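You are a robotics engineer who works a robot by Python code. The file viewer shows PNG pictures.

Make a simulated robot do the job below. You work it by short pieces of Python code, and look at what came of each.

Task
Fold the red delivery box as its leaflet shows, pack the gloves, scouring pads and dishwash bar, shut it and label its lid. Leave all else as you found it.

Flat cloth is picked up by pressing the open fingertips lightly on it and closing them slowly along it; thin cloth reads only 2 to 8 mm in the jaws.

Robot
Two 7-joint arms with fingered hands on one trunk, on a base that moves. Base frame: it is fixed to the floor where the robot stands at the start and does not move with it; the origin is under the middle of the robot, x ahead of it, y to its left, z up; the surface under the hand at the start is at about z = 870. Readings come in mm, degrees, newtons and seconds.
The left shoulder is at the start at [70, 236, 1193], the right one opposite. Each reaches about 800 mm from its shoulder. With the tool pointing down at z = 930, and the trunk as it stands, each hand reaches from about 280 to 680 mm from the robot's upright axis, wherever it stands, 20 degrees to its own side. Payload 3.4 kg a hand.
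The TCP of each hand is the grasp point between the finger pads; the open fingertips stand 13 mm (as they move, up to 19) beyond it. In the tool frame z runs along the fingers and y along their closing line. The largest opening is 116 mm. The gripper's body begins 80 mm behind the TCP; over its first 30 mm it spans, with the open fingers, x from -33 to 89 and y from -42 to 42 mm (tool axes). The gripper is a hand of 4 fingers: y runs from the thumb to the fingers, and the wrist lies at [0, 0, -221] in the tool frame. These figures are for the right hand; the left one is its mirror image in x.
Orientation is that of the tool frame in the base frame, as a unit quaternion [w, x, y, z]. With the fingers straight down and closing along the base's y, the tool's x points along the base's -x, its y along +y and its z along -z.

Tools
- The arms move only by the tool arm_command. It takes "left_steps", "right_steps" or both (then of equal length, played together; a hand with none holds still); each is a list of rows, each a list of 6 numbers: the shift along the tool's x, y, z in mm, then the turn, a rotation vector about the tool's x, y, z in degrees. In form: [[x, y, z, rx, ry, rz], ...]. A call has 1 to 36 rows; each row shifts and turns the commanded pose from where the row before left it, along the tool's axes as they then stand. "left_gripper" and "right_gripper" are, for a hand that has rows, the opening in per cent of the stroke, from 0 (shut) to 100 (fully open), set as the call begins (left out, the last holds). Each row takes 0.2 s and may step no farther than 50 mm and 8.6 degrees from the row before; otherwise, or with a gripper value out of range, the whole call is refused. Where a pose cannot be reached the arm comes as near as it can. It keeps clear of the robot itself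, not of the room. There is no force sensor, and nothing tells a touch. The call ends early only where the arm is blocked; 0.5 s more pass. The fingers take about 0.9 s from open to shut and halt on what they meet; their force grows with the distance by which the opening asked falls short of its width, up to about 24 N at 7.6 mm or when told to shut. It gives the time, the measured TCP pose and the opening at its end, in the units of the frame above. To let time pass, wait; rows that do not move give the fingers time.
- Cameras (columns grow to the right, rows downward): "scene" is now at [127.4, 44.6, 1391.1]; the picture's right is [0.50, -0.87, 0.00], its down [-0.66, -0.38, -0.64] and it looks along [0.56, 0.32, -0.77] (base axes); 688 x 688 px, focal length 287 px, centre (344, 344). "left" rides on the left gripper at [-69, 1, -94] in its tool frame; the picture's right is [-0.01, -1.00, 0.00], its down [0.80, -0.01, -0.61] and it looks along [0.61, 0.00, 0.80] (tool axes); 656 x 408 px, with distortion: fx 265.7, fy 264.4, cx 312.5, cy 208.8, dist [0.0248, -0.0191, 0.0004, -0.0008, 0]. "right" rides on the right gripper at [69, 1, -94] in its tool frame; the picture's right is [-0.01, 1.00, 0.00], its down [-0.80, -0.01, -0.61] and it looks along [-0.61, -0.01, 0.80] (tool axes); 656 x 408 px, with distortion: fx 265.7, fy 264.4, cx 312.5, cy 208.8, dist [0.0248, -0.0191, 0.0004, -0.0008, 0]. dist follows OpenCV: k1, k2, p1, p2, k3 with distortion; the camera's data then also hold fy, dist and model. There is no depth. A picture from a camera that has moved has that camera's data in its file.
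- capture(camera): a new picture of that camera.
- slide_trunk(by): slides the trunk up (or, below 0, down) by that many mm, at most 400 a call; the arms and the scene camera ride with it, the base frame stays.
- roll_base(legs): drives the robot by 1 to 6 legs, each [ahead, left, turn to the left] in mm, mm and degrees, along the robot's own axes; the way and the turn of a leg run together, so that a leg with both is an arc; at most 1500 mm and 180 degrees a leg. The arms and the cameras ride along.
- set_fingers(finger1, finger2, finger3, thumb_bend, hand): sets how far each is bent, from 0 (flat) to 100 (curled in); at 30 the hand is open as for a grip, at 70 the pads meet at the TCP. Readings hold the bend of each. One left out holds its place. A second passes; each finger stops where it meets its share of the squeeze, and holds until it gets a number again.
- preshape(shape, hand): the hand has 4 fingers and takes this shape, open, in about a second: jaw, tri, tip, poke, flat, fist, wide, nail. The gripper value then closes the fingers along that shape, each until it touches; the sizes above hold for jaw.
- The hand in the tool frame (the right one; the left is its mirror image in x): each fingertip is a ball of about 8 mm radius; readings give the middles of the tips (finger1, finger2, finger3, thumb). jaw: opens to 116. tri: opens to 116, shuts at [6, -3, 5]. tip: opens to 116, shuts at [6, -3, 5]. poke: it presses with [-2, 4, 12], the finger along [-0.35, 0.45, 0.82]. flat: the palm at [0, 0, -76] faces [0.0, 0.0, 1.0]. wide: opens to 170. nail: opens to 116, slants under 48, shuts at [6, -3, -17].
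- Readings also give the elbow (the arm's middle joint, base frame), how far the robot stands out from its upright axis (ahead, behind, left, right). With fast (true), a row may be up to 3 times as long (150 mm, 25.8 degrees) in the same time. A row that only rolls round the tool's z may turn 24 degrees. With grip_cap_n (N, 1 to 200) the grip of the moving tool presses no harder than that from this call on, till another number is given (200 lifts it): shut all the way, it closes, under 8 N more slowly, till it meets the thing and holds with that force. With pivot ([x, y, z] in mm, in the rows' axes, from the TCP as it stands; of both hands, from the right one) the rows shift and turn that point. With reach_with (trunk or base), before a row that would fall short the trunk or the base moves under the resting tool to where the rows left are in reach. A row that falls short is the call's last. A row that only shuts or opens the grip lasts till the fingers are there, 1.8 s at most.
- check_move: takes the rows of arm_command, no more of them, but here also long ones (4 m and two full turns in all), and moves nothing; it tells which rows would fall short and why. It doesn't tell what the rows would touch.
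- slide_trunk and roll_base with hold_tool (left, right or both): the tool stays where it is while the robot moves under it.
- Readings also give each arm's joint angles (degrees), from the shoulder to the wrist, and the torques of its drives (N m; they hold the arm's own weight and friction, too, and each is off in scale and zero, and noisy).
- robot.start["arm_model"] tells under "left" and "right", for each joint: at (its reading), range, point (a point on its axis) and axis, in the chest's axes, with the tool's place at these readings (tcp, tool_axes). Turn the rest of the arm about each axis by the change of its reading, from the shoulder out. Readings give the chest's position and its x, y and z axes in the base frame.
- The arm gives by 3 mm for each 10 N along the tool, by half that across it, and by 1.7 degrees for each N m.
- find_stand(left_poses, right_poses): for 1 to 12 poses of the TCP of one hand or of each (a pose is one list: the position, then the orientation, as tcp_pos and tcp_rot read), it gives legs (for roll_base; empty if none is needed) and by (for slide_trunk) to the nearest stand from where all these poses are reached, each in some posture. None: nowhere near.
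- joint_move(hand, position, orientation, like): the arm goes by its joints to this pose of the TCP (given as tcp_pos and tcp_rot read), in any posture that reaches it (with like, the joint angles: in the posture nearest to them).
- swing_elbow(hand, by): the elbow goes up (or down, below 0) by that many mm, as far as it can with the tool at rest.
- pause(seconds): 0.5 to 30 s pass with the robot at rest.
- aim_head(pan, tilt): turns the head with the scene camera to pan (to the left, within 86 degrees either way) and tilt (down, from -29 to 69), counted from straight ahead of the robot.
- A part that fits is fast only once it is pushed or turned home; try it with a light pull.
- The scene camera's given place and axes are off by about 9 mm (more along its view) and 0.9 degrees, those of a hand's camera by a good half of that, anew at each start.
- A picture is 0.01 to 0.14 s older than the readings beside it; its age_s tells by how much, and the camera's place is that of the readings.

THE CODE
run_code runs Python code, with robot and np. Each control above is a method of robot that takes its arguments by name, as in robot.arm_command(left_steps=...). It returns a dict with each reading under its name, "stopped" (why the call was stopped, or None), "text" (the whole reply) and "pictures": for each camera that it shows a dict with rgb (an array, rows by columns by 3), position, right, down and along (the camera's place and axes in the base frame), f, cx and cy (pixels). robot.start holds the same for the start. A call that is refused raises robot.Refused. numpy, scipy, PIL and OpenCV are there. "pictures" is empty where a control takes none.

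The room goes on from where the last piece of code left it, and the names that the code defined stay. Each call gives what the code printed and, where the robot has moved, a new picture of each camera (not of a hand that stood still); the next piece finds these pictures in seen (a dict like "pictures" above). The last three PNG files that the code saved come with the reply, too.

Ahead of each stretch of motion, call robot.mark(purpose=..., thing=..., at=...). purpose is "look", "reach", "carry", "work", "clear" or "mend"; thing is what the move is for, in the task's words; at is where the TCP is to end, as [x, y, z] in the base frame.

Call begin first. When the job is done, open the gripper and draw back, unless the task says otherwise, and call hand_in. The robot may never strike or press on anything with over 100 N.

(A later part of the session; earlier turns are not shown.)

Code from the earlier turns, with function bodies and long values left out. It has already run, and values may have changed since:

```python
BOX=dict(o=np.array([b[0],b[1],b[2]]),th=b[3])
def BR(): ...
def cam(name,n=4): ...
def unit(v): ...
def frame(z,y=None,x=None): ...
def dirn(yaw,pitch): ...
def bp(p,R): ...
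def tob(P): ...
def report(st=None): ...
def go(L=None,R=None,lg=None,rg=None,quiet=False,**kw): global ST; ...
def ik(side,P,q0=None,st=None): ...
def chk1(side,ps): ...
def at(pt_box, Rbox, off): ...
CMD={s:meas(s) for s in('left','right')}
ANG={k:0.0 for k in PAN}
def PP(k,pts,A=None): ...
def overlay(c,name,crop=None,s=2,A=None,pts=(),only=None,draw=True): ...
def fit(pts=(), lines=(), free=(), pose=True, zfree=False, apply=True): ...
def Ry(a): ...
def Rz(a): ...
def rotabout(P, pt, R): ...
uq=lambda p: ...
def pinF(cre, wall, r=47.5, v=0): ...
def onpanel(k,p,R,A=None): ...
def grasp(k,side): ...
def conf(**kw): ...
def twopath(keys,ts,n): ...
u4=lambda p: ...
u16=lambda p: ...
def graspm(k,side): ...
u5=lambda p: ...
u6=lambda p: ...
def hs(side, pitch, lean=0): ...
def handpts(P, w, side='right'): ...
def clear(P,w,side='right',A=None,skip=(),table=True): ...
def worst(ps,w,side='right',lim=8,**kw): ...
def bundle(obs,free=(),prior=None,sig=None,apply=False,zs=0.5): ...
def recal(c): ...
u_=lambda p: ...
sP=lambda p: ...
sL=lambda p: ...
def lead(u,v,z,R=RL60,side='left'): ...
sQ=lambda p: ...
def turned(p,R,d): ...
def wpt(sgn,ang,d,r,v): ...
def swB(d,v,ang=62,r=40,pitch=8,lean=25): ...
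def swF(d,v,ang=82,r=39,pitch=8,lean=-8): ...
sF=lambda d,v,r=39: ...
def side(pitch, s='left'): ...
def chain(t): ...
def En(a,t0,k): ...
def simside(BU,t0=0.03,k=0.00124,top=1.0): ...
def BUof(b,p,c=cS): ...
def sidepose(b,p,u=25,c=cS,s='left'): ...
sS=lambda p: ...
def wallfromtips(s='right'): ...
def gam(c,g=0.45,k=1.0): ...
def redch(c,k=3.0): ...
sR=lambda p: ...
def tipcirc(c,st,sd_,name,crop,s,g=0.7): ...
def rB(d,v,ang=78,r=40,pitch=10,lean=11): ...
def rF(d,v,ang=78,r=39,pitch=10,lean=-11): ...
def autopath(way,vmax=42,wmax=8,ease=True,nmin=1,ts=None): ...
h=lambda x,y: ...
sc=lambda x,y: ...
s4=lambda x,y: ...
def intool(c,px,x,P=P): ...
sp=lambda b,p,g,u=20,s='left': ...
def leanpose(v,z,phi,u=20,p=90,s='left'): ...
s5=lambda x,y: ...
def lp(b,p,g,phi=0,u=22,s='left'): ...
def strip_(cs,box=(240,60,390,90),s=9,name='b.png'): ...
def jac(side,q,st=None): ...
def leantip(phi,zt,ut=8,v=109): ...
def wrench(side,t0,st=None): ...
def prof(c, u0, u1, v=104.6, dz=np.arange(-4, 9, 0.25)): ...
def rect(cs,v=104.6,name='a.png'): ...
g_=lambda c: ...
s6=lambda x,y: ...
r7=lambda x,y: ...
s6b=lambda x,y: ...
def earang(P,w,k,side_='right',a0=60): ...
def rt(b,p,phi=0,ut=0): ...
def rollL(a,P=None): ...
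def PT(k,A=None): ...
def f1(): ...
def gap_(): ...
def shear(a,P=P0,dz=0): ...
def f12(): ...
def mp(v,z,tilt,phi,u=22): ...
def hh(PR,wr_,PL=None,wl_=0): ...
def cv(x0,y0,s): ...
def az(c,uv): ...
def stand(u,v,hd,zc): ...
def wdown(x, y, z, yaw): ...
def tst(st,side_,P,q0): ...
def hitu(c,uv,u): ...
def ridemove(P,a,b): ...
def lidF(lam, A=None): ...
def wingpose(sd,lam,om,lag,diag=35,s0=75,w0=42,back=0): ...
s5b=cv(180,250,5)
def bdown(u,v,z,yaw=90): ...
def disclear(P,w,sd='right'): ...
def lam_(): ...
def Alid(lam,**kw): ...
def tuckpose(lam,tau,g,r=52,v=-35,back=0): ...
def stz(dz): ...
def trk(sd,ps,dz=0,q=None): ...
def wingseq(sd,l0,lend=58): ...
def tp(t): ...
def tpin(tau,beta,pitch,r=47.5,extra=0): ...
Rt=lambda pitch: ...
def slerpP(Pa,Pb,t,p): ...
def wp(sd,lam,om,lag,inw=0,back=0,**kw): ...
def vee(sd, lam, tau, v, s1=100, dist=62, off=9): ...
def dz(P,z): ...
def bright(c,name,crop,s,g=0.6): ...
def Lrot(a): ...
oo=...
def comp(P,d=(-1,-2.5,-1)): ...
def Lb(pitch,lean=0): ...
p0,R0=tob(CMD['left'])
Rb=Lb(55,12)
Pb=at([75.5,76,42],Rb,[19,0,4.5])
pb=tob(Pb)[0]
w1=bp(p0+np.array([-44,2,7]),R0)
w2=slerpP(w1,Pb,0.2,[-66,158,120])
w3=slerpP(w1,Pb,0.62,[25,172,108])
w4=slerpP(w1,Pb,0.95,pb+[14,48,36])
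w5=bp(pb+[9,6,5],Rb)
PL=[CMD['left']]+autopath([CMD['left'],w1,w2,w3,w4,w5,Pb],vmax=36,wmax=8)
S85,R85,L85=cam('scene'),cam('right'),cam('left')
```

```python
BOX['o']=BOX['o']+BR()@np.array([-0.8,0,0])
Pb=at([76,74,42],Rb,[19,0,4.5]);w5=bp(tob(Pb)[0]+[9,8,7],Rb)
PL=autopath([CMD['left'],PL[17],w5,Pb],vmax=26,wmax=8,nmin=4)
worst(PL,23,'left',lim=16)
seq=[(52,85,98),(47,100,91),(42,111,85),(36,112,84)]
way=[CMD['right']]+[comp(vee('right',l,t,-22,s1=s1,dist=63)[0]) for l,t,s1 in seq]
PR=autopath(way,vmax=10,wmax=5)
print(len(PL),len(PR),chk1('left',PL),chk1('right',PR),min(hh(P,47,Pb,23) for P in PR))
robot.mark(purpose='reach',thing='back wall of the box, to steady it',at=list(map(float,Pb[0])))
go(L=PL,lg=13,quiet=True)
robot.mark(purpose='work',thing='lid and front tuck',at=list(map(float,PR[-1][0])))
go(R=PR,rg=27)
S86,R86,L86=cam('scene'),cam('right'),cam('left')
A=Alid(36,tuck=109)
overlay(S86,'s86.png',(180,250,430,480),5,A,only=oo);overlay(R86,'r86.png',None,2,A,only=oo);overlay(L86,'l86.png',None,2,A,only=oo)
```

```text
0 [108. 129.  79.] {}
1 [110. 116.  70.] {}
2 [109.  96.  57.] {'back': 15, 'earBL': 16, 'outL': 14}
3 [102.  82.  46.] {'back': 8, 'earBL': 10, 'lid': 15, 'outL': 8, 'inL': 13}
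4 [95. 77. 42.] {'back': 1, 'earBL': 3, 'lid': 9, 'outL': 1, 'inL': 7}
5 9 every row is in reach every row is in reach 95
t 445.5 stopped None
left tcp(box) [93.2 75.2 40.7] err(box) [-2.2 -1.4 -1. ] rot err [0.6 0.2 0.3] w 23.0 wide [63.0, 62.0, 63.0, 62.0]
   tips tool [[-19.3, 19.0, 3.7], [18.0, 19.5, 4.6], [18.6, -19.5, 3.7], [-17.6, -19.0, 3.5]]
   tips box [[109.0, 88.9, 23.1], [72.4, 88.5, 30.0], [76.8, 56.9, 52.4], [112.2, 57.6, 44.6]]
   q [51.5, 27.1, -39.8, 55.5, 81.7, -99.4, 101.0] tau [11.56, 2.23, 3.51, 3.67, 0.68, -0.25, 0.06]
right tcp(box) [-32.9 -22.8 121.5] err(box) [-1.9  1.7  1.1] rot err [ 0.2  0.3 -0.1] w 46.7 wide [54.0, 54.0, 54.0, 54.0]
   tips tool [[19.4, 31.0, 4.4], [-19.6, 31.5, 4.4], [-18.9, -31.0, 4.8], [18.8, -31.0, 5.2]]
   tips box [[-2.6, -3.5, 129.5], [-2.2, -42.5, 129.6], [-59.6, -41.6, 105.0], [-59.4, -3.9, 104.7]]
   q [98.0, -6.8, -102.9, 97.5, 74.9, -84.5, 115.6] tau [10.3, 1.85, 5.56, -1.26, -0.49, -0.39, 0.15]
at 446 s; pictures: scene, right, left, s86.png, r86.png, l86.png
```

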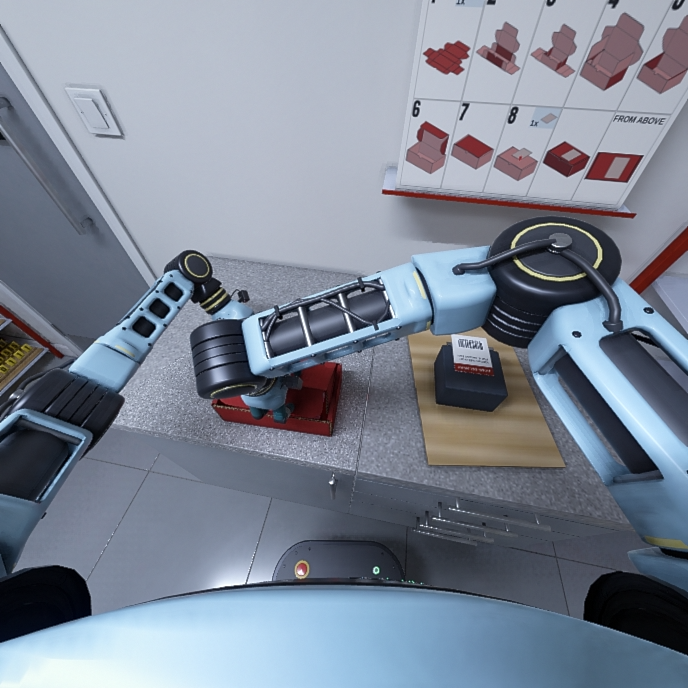

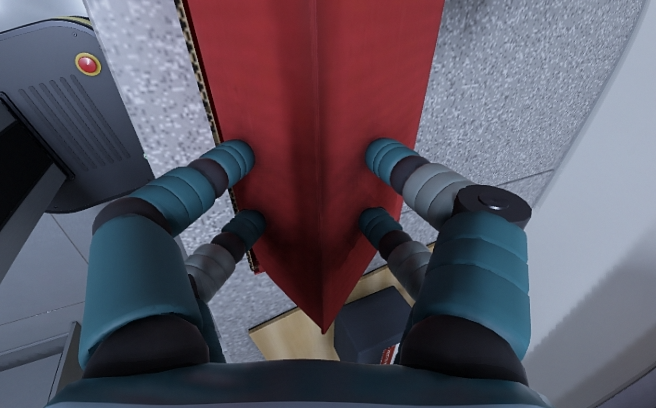

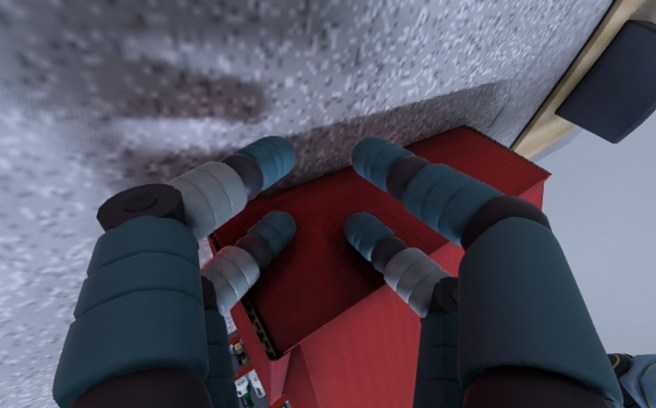

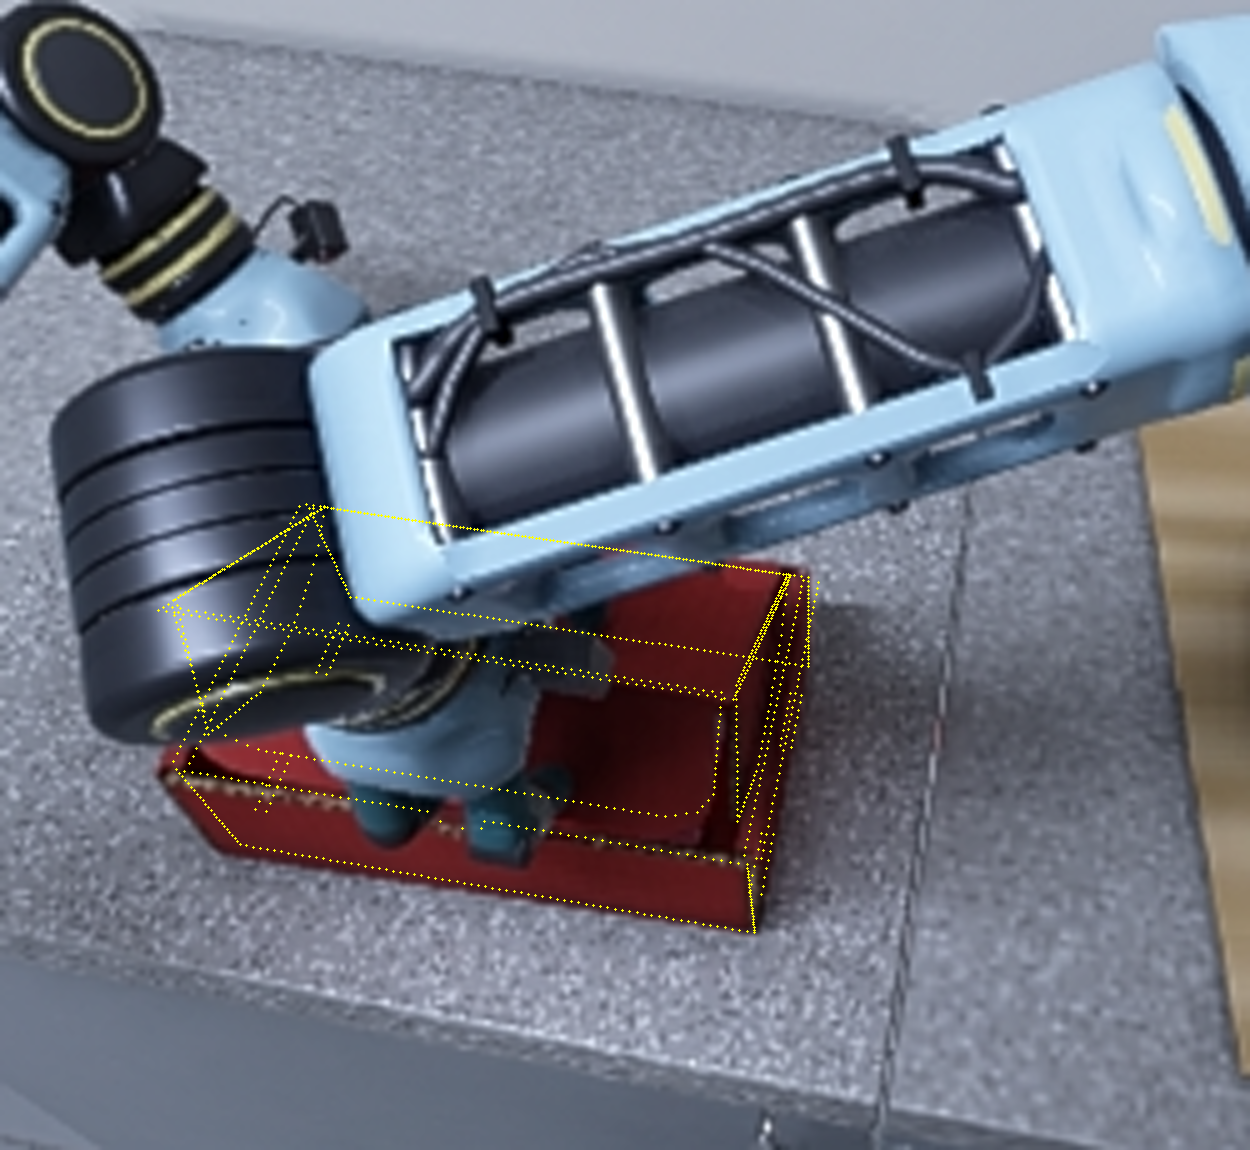

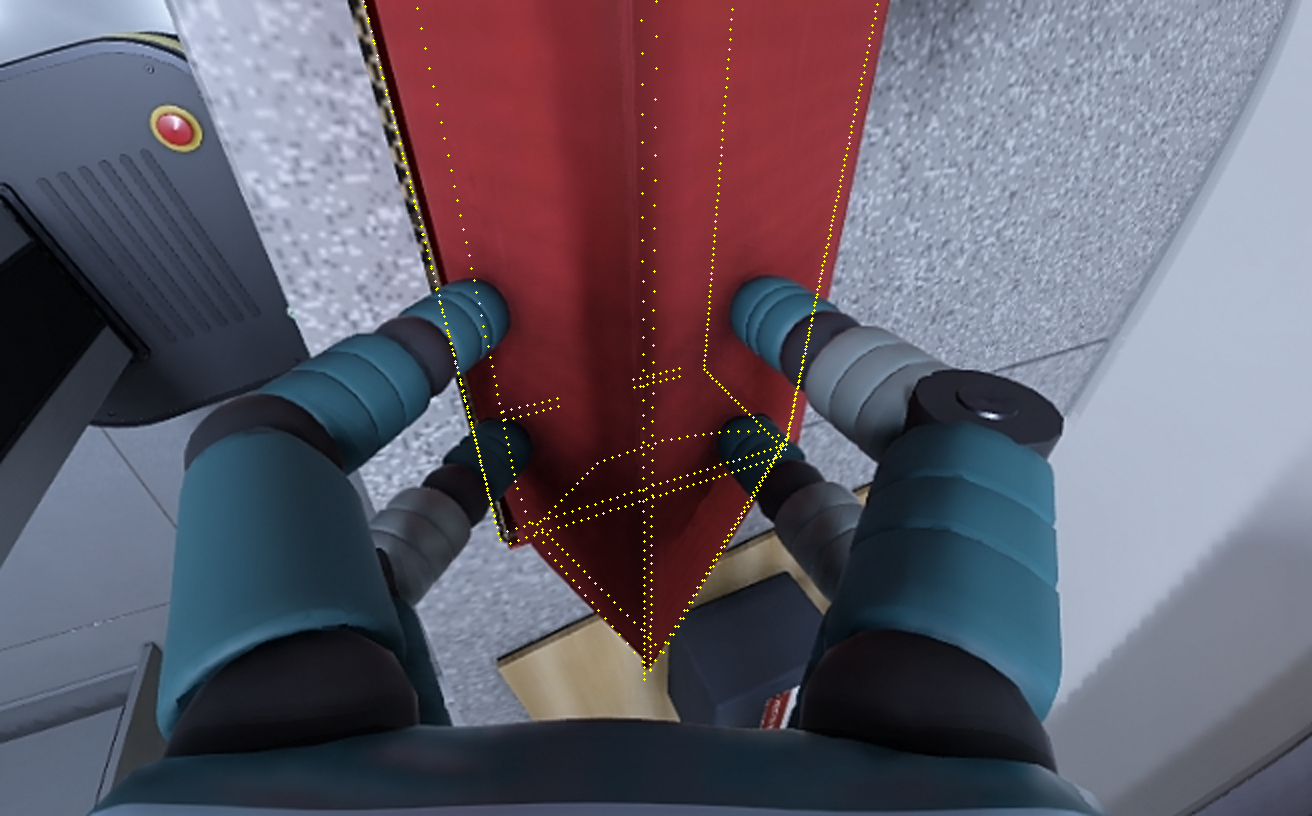

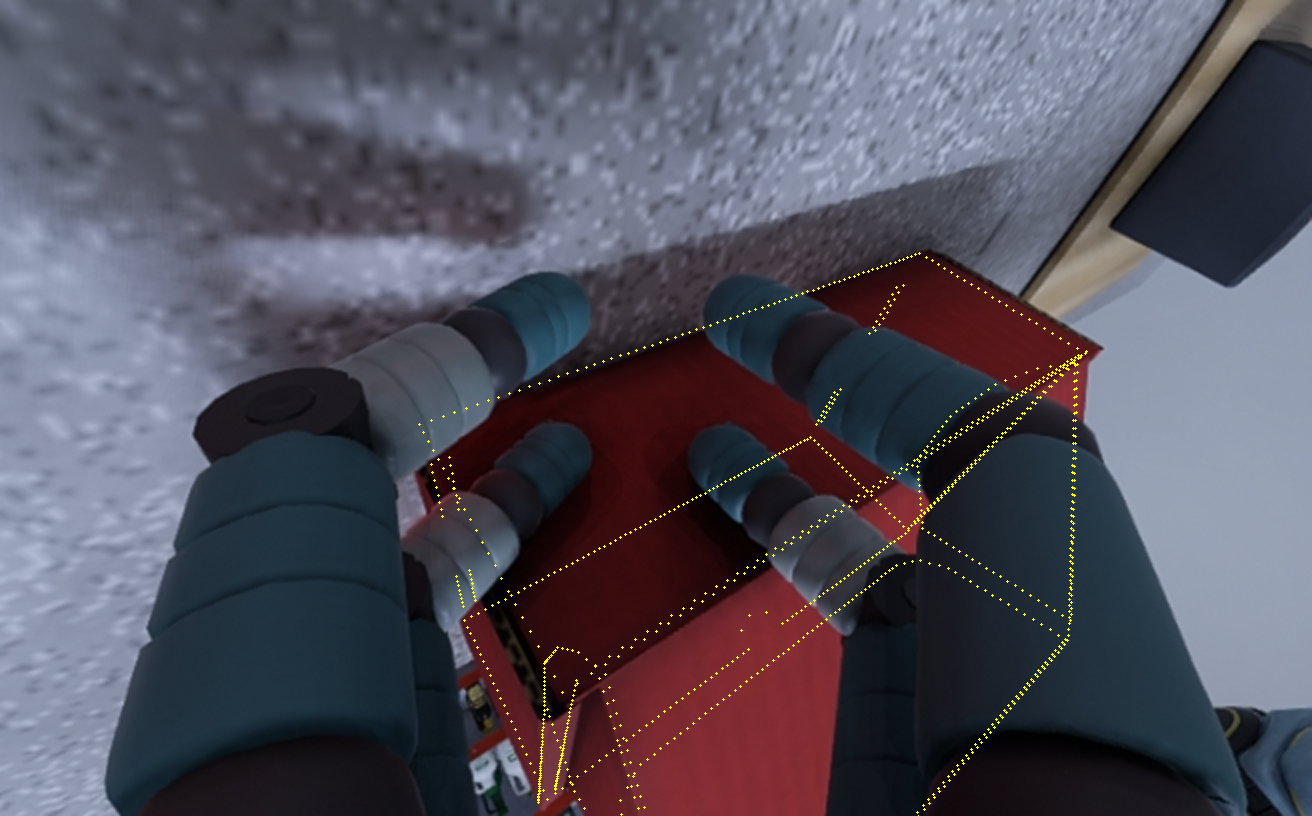

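```python
ANG.update(Alid(36,tuck=105))
bright(R86,'a.png',(160,0,300,150),8,0.7)
pts=[(R86,'lid',(262,-102.5,-2),h(648,667)),(S86,'lid',(262,-102.5,-1),s5b(737,703)),(S86,'bottom',(-65.5,-114,-2),s5b(757,935)),(S86,'bottom',(-65.5,114,-2),s5b(226,856)),
     (S86,'front',(-137.2,-110,-1),s5b(752,864)),(S86,'front',(-137.2,110,-1),s5b(170,780)),(L86,'back',(137.2,-110,-2),h(1102,348)),(L86,'back',(63.7,-110,-2),h(928,250)),(L86,'back',(137.2,110,-2),h(552,718)),(R86,'front',(-137.2,-110,-1),h(508,540))]
lines=[(R86,'lid',(262,100,-2),(262,-100,-2),h(633,20)),(R86,'lid',(262,100,-2),(262,-100,-2),h(640,400)),
 (R86,'tuck',(328,78,-2),(328,-78,-2),h(381,10)),(R86,'tuck',(328,78,-2),(328,-78,-2),h(432,240)),
 (R86,'lid',(137.2,100,-2),(137.2,-100,-2),h(886,20)),(R86,'lid',(137.2,100,-2),(137.2,-100,-2),h(836,280)),
 (S86,'tuck',(328,78,-1),(328,-78,-1),s5b(260,780)),(S86,'tuck',(328,78,-1),(328,-78,-1),s5b(650,841)),
 (R86,'front',(-137.2,110,-1),(-137.2,-110,-1),h(360,10)),(R86,'front',(-137.2,110,-1),(-137.2,-110,-1),h(420,240))]
fit(pts,lines,free=['lid','tuck','front','back'])
lam=lam_();Hh=lidF(90)[0];print(lam,Hh)
tip=PP('tuck',(328,0,-2));rim=PP('front',(-137.2,50,0));print('tip',tip,'rim',rim,'radii',np.linalg.norm((tip-Hh)[[0,2]]),np.linalg.norm((rim-Hh)[[0,2]]))
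report()
```

```text
shift(box) [-0.3  0.9  0. ] turn 1.06 {'lid': np.float64(58.2), 'tuck': np.float64(102.7), 'front': np.float64(89.1), 'back': np.float64(88.2)}
 res [  0.2  -0.2  -0.5  -0.8   1.4   0.5   0.2  -0.1  -0.7  -0.7   0.9  -1.   -3.3  -3.4  -3.4  -1.8  -0.1 -11.5  -2.   -1.   -1.    0.6  -2.7   0.8  -0.2  -1.8   1.6   2.3
  -0.6   0.8]
{'o': array([517.7, 248.8, 870.2]), 'th': np.float64(-8.33995178497729)}
33.67262223056184 [66.   0.3 72.9]
tip [-62.4   0.3  80.9] rim [-63.8  50.3  72.8] radii 128.66257357616044 129.86984549769505
t 445.5 stopped None
left tcp(box) [94.9 72.5 40.7] err(box) [-2.2 -1.4 -1. ] rot err [0.6 0.2 0.3] w 23.0 wide [63.0, 62.0, 63.0, 62.0]
   tips tool [[-19.3, 19.0, 3.7], [18.0, 19.5, 4.6], [18.6, -19.5, 3.7], [-17.6, -19.0, 3.5]]
   tips box [[111.0, 85.9, 23.1], [74.3, 86.2, 30.0], [78.2, 54.5, 52.4], [113.5, 54.6, 44.6]]
   q [51.5, 27.1, -39.8, 55.5, 81.7, -99.4, 101.0] tau [11.56, 2.23, 3.51, 3.67, 0.68, -0.25, 0.06]
right tcp(box) [-33.  -23.1 121.5] err(box) [-1.9  1.7  1.1] rot err [ 0.2  0.3 -0.1] w 46.7 wide [54.0, 54.0, 54.0, 54.0]
   tips tool [[19.4, 31.0, 4.4], [-19.6, 31.5, 4.4], [-18.9, -31.0, 4.8], [18.8, -31.0, 5.2]]
   tips box [[-2.4, -4.4, 129.5], [-2.7, -43.4, 129.6], [-60.1, -41.5, 105.0], [-59.2, -3.8, 104.7]]
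   q [98.0, -6.8, -102.9, 97.5, 74.9, -84.5, 115.6] tau [10.3, 1.85, 5.56, -1.26, -0.49, -0.39, 0.15]
at 446 s; pictures: a.png
```

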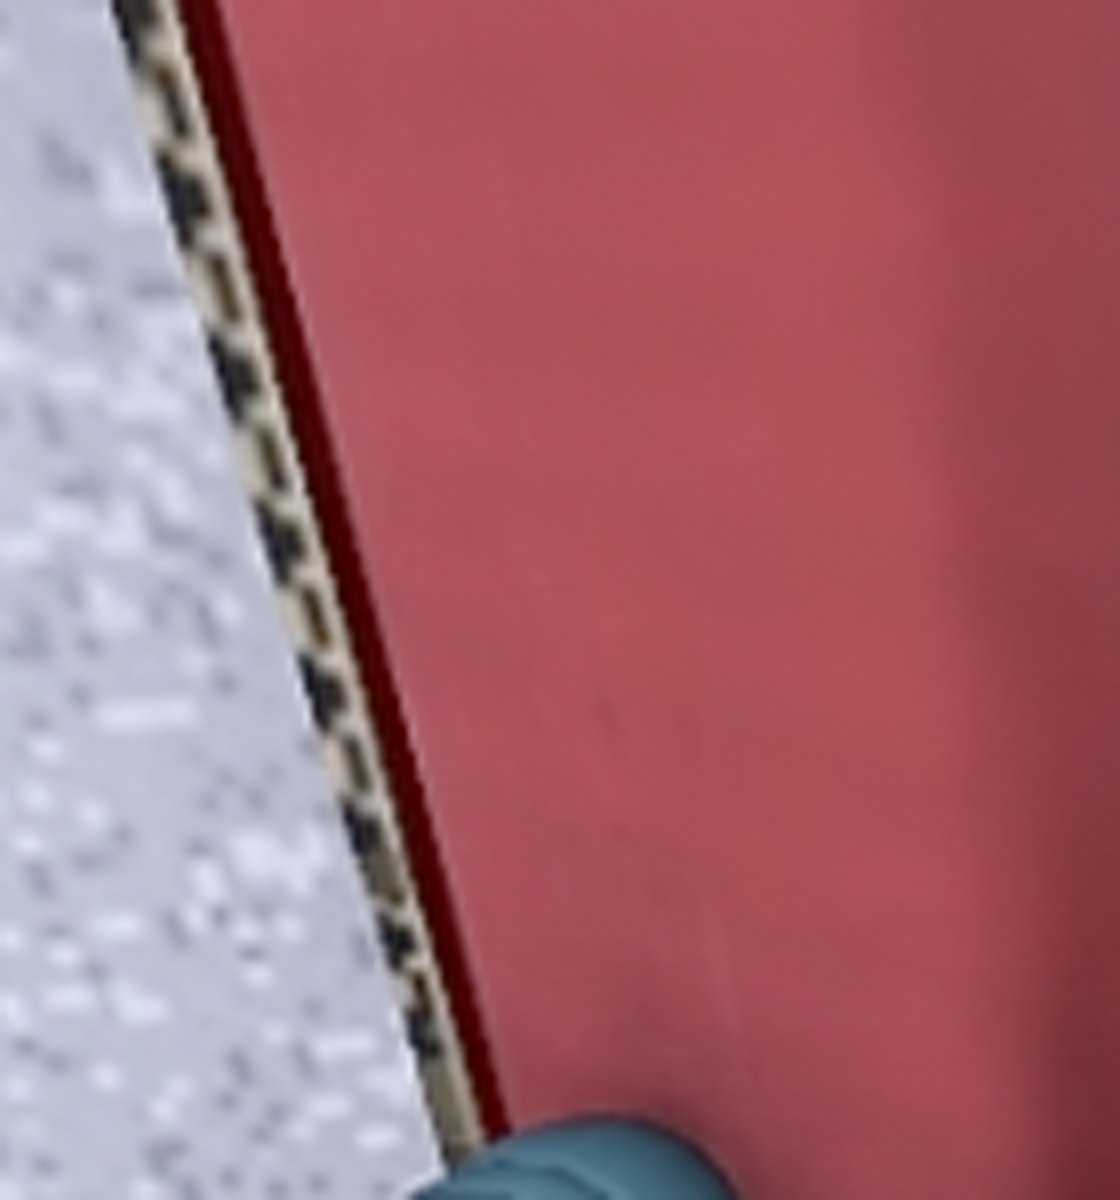

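```python
o_,s_,n_=lidF(lam);P0=tob(CMD['right'])
def rl(dl,push):
    P=(P0[0]-s_*push,P0[1]);return bp(*rotabout(P,o_,Ry(-dl)))
PR=[rl(0,2),rl(1.5,3),rl(4,3.2),rl(6.5,3.2),rl(8,3.2)]
for P,dl in zip(PR,(0,1.5,4,6.5,8)):
    print(tob(P)[0].round(1),{k:round(x) for k,x in clear(P,47,'right',Alid(lam-dl,tuck=107)).items() if x<15})
print(chk1('right',PR))
robot.mark(purpose='work',thing='front tuck into the box',at=list(map(float,PR[-1][0])))
go(R=PR,rg=27)
S87,R87,L87=cam('scene'),cam('right'),cam('left')
A=Alid(lam-8,tuck=106)
overlay(S87,'s87.png',(180,300,400,480),5,A,only=oo,draw=False);overlay(R87,'r87.png',None,2,A,only=oo)
```

```text
[-29.5 -24.8 119.3] {'lid': 0, 'tuck': -3}
[-29.8 -24.8 116.2] {'lid': 0, 'tuck': -4}
[-31.5 -24.8 111.9] {'front': 13, 'lid': 0, 'tuck': -4}
[-33.1 -24.8 107.6] {'front': 7, 'lid': 0, 'tuck': -4}
[-33.9 -24.8 105. ] {'front': 4, 'lid': 0, 'tuck': -4}
every row is in reach
t 447.2 stopped None
left tcp(box) [94.9 72.4 40.7] err(box) [-2.2 -1.5 -1. ] rot err [0.6 0.2 0.3] w 23.0 wide [63.0, 62.0, 63.0, 62.0]
   tips tool [[-19.3, 19.0, 3.7], [19.1, 18.7, 5.7], [18.6, -19.5, 3.7], [-17.6, -19.0, 3.5]]
   tips box [[111.0, 85.8, 23.1], [73.1, 84.9, 29.8], [78.2, 54.4, 52.4], [113.5, 54.5, 44.6]]
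   q [51.5, 27.1, -39.8, 55.5, 81.7, -99.4, 100.9] tau [11.98, 1.87, 3.61, 3.69, 0.81, -0.33, 0.07]
right tcp(box) [-35.4 -22.7 107.4] err(box) [-1.5  2.2  2.4] rot err [ 0.   0.3 -0.1] w 45.5 wide [54.0, 54.0, 55.0, 54.0]
   tips tool [[19.1, 30.9, 4.7], [-19.5, 31.3, 3.7], [-19.0, -30.4, 5.1], [17.7, -31.6, 5.0]]
   tips box [[-6.1, -4.2, 119.3], [-7.0, -42.8, 120.2], [-59.3, -41.2, 87.4], [-59.6, -4.5, 87.0]]
   q [98.2, -10.8, -107.4, 99.4, 67.9, -85.9, 123.1] tau [10.04, 1.44, 5.78, -1.25, -0.75, -0.02, 0.14]
at 447 s; pictures: scene, right, s87.png, r87.png
```

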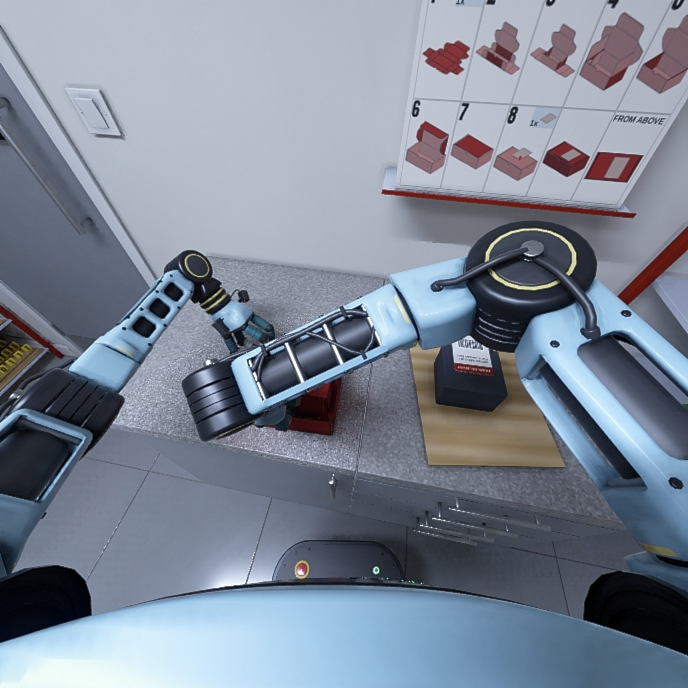

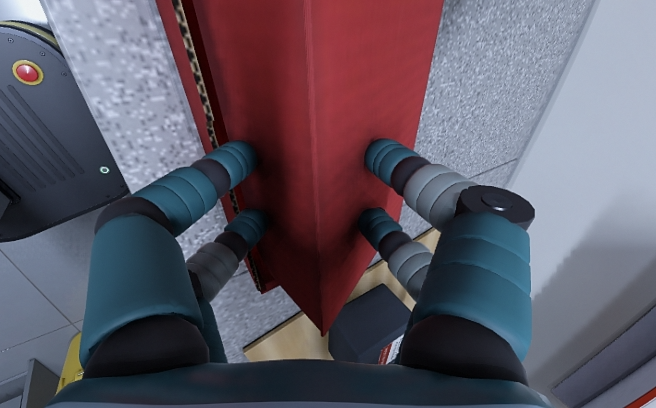

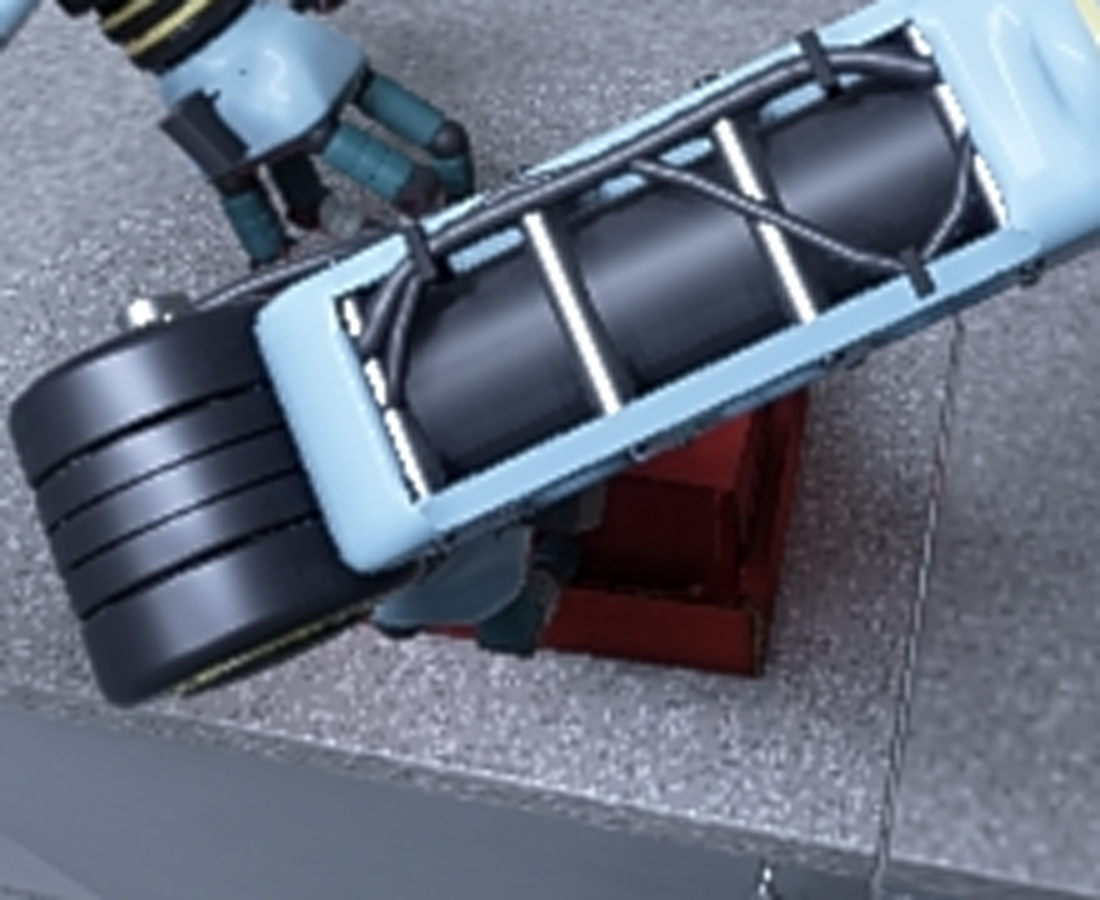

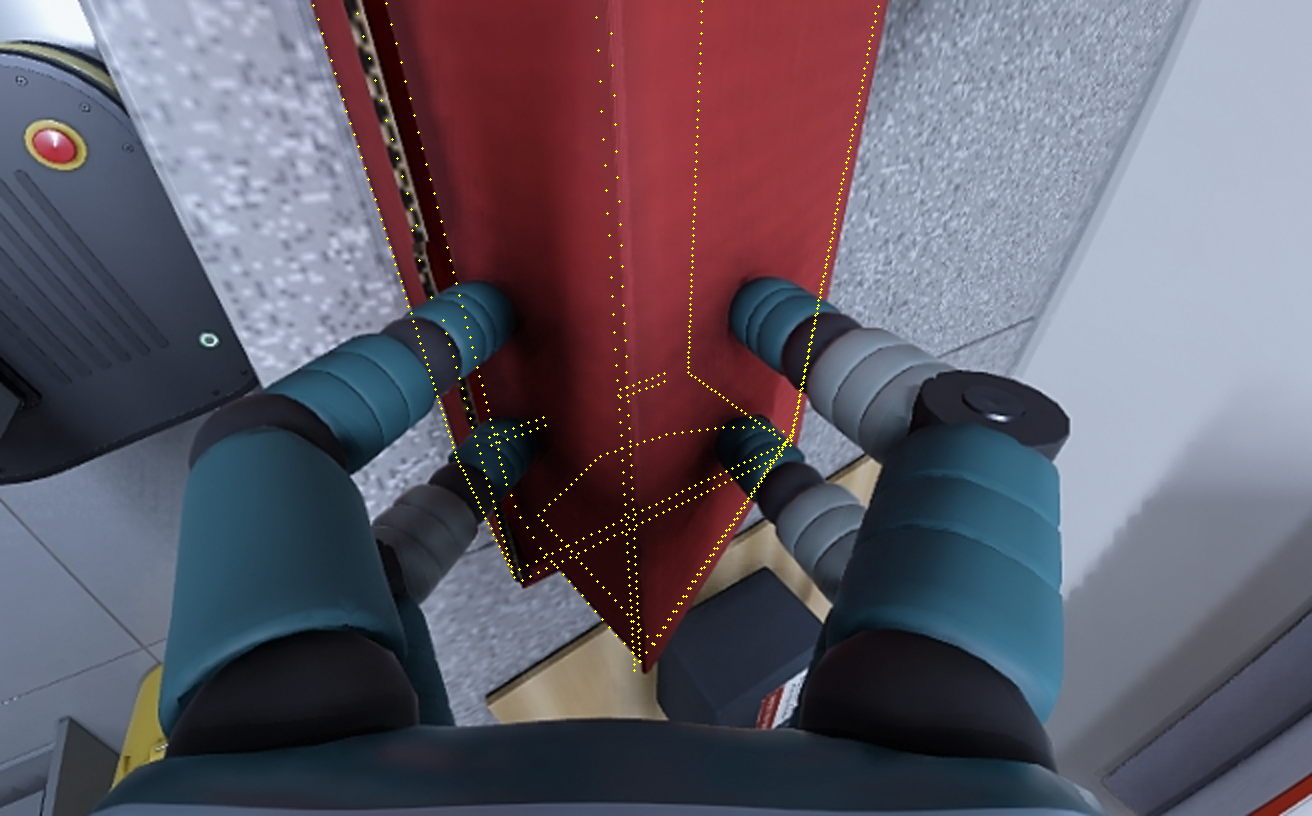

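```python
BOX['th']+=0.9;BOX['o']=BOX['o']+BR()@np.array([1.2,0.5,0])
pc,Rc=tob(CMD['right']);b1c=pc+Rc@np.array([0,31,4.5]);b2c=pc+Rc@np.array([0,-31,4.5]);print(b1c,b2c)
o_=lidF(90)[0];rel=b1c-o_
def press(dl,z2,v=None):
    b1=o_+Ry(-dl)@rel;b1[1]=b1c[1];du=np.sqrt(62**2-(b1[2]-z2)**2);b2=np.array([b1[0]-du,b1[1],z2])
    y=unit(b1-b2);z=np.array([y[2],0,-y[0]]);return at((b1+b2)/2,frame(z,y=y),[0,0,4.5])
way=[CMD['right']]+[press(dl,z2) for dl,z2 in((4,85.5),(10,86),(17,87),(23,87.5),(28,88))]
PR=autopath(way,vmax=8,wmax=6)
for P in PR:
    p,R=tob(P);print((p+R@np.array([0,31,4.5])).round(1),(p+R@np.array([0,-31,4.5])).round(1),{k:round(x) for k,x in clear(P,46,'right',Alid(-5,tuck=90),skip=('lid',)).items() if x<10},hh(P,46,CMD['left'],23))
c=chk1('right',PR);print(c)
if c.startswith('every'):
    robot.mark(purpose='work',thing='lid of the box, pressing it shut',at=list(map(float,PR[-1][0])))
    go(R=PR,rg=27)
    S88,R88,L88=cam('scene'),cam('right'),cam('left')
    A=Alid(0,tuck=88)
    overlay(S88,'s88.png',(180,300,400,480),5,A,only=oo,draw=False);overlay(R88,'r88.png',None,2,A,only=oo,draw=False);overlay(L88,'l88.png',None,2,A,only=oo,draw=False)
```

```text
[ -6.7 -25.8 117.2] [-59.7 -23.9  85.1]
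[ -7.7 -25.9 115.4] [-61.9 -24.7  85.3] {'front': 4} 98
[ -9.8 -25.9 111.6] [-66.  -25.9  85.5] {'front': 4} 100
[-12.3 -25.9 106.4] [-70.8 -25.9  85.8] {'front': 5} 101
[-14.3 -25.8 101.1] [-74.5 -25.8  86.3] {'front': 7} 102
[-16.  -25.8  95.8] [-77.4 -25.8  86.8] {'front': 9} 102
[-17.3 -25.8  90.2] [-79.2 -25.8  87.2] {} 98
[-18.3 -25.8  84.5] [-80.2 -25.8  87.5] {} 94
[-18.7 -25.8  80.1] [-80.3 -25.8  87.8] {} 90
[-18.9 -25.8  77.9] [-80.1 -25.8  88. ] {} 89
every row is in reach
t 449.3 stopped None
left tcp(box) [94.2 70.1 39.9] err(box) [-2.8 -1.7 -1.8] rot err [0.5 0.2 0.4] w 23.0 wide [63.0, 62.0, 63.0, 62.0]
   tips tool [[-19.3, 19.0, 3.7], [19.1, 18.7, 5.7], [18.6, -19.5, 3.7], [-17.6, -19.0, 3.5]]
   tips box [[110.5, 83.3, 22.3], [72.6, 82.9, 29.0], [77.3, 52.4, 51.6], [112.7, 52.0, 43.9]]
   q [51.2, 27.1, -39.8, 55.4, 81.6, -99.1, 100.7] tau [13.0, 1.29, 3.59, 3.16, 0.58, -0.12, -0.07]
right tcp(box) [-49.  -23.1  92. ] err(box) [-0.2  2.7  4.6] rot err [ 0.1 -0.6 -0.1] w 45.0 wide [55.0, 55.0, 54.0, 54.0]
   tips tool [[18.9, 30.4, 4.0], [-19.5, 30.5, 3.4], [-19.8, -31.0, 4.3], [18.8, -30.8, 4.6]]
   tips box [[-19.5, -4.3, 83.4], [-19.4, -42.7, 84.0], [-80.3, -42.8, 92.5], [-80.1, -4.2, 92.2]]
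   q [85.1, -2.7, -95.8, 80.1, 94.8, -83.6, 89.7] tau [8.08, -0.65, 4.51, 0.66, 0.76, 0.0, 0.04]
at 449 s; pictures: scene, right, s88.png, r88.png, l88.png
```

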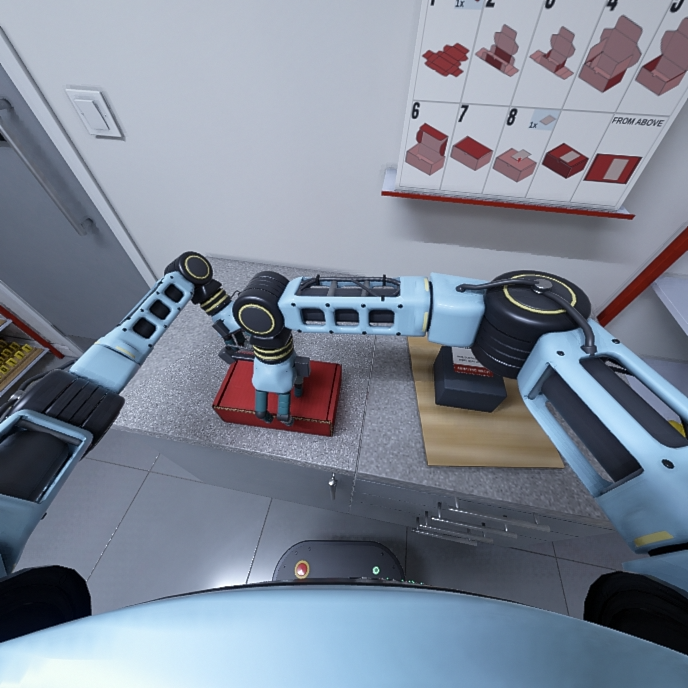

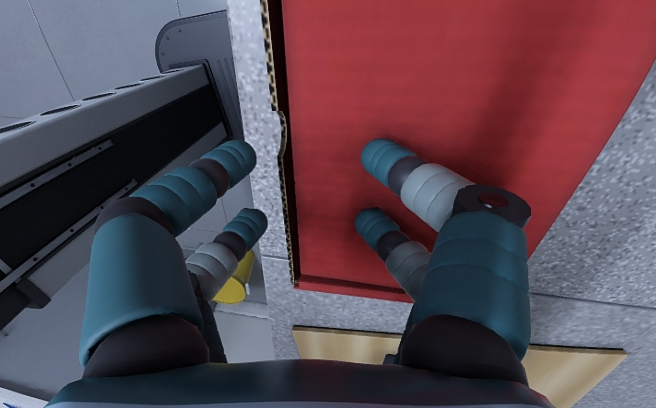

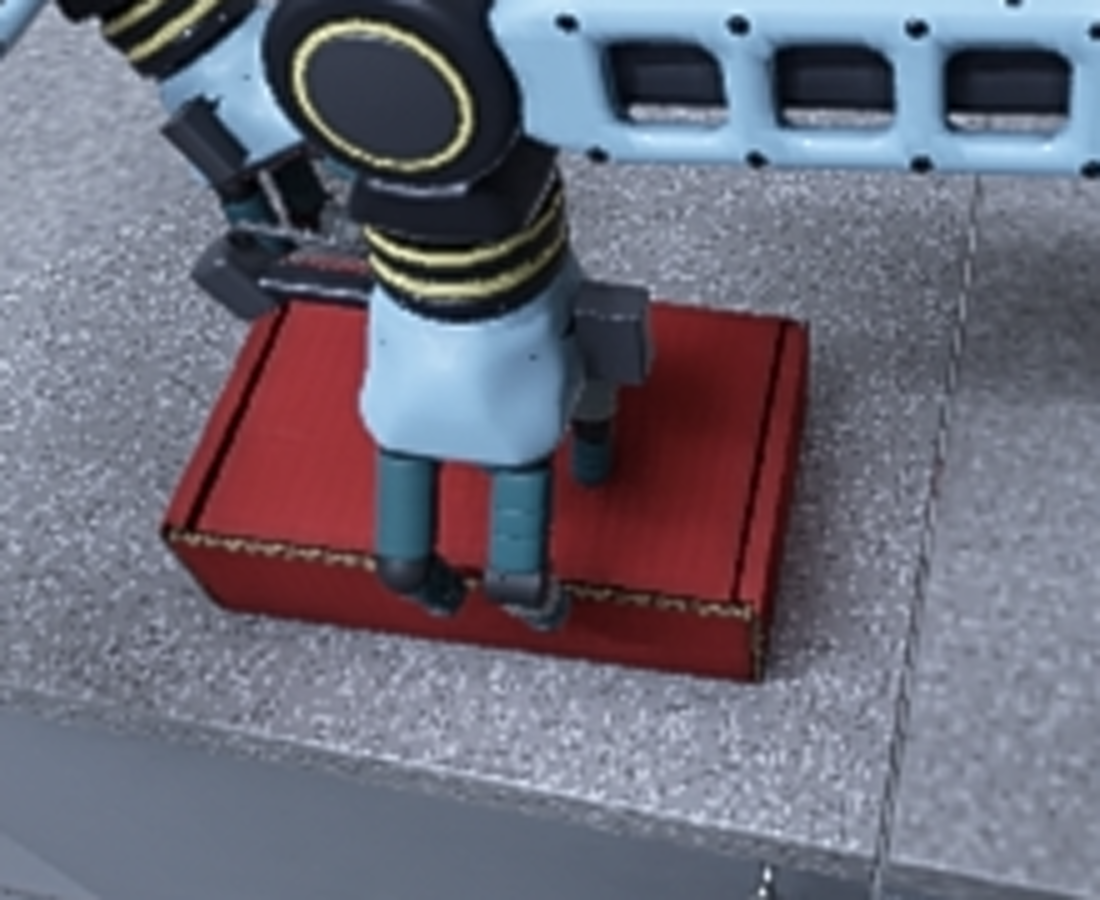

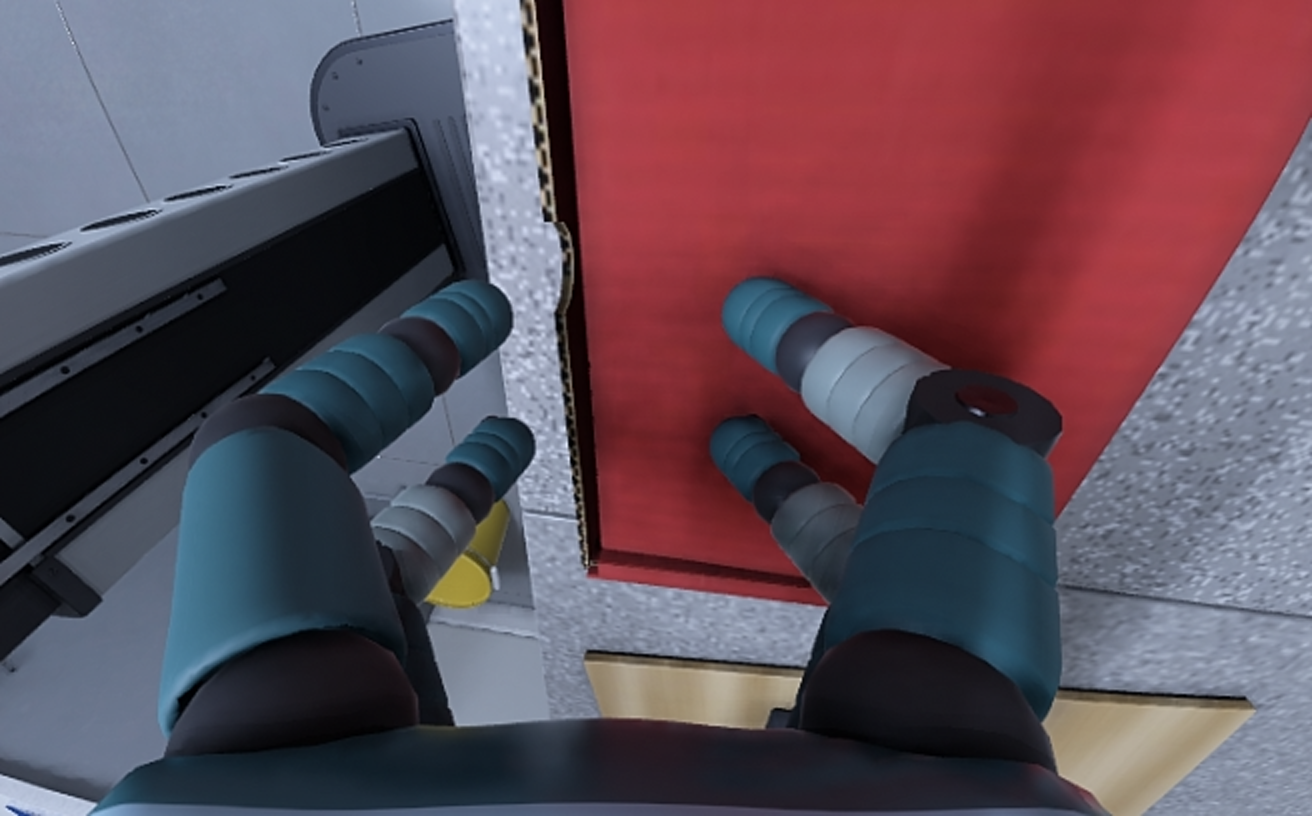

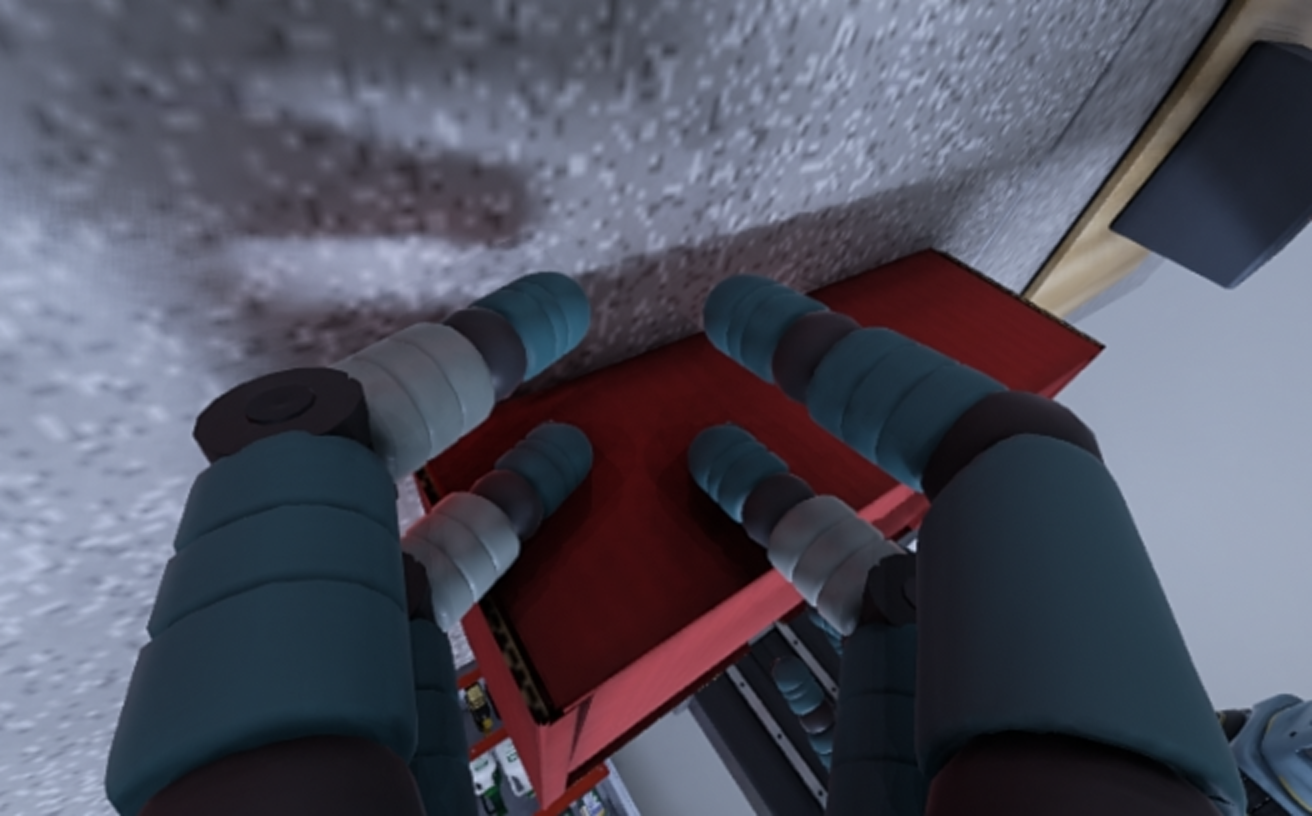

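```python
pc,Rc=tob(CMD['right'])
PR=[bp(pc+[0,dv,z],Rc) for dv,z in((0,5),(0,13),(-3,24),(-8,36))]
robot.mark(purpose='clear',thing='lid of the box',at=list(map(float,PR[-1][0])))
go(R=PR,rg=27)
S89,R89,L89=cam('scene'),cam('right'),cam('left')
A=Alid(0,tuck=88)
overlay(S89,'s89.png',(180,300,400,480),5,A,only=oo,draw=False);overlay(R89,'r89.png',None,2,A,only=oo,draw=False);overlay(L89,'l89.png',None,2,A,only=oo,draw=False)
```

```text
t 450.6 stopped None
left tcp(box) [94.4 70.5 39.8] err(box) [-2.6 -1.4 -1.9] rot err [0.4 0.2 0.5] w 23.0 wide [63.0, 62.0, 63.0, 62.0]
   tips tool [[-19.3, 19.0, 3.7], [19.1, 18.7, 5.7], [18.6, -19.5, 3.7], [-17.6, -19.0, 3.5]]
   tips box [[110.6, 83.6, 22.2], [72.8, 83.1, 28.9], [77.5, 52.7, 51.6], [112.9, 52.4, 43.8]]
   q [51.2, 27.0, -39.9, 55.1, 81.5, -98.9, 100.5] tau [12.29, 2.66, 3.73, 3.52, 0.57, -0.05, -0.02]
right tcp(box) [-48.7 -30.3 123.4] err(box) [0.1 3.5 0. ] rot err [ 0.2 -0.1 -0.2] w 45.0 wide [54.0, 54.0, 54.0, 54.0]
   tips tool [[18.9, 30.3, 5.4], [-19.5, 31.4, 4.6], [-19.8, -31.0, 4.3], [18.8, -30.8, 4.6]]
   tips box [[-19.6, -11.5, 113.2], [-18.5, -49.9, 113.7], [-80.0, -50.0, 124.1], [-79.7, -11.4, 123.9]]
   q [88.1, -0.5, -93.4, 83.3, 97.7, -86.0, 90.6] tau [12.41, 0.66, 7.15, -0.23, 0.26, -0.2, 0.01]
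at 451 s; pictures: scene, right, s89.png, r89.png, l89.png
```

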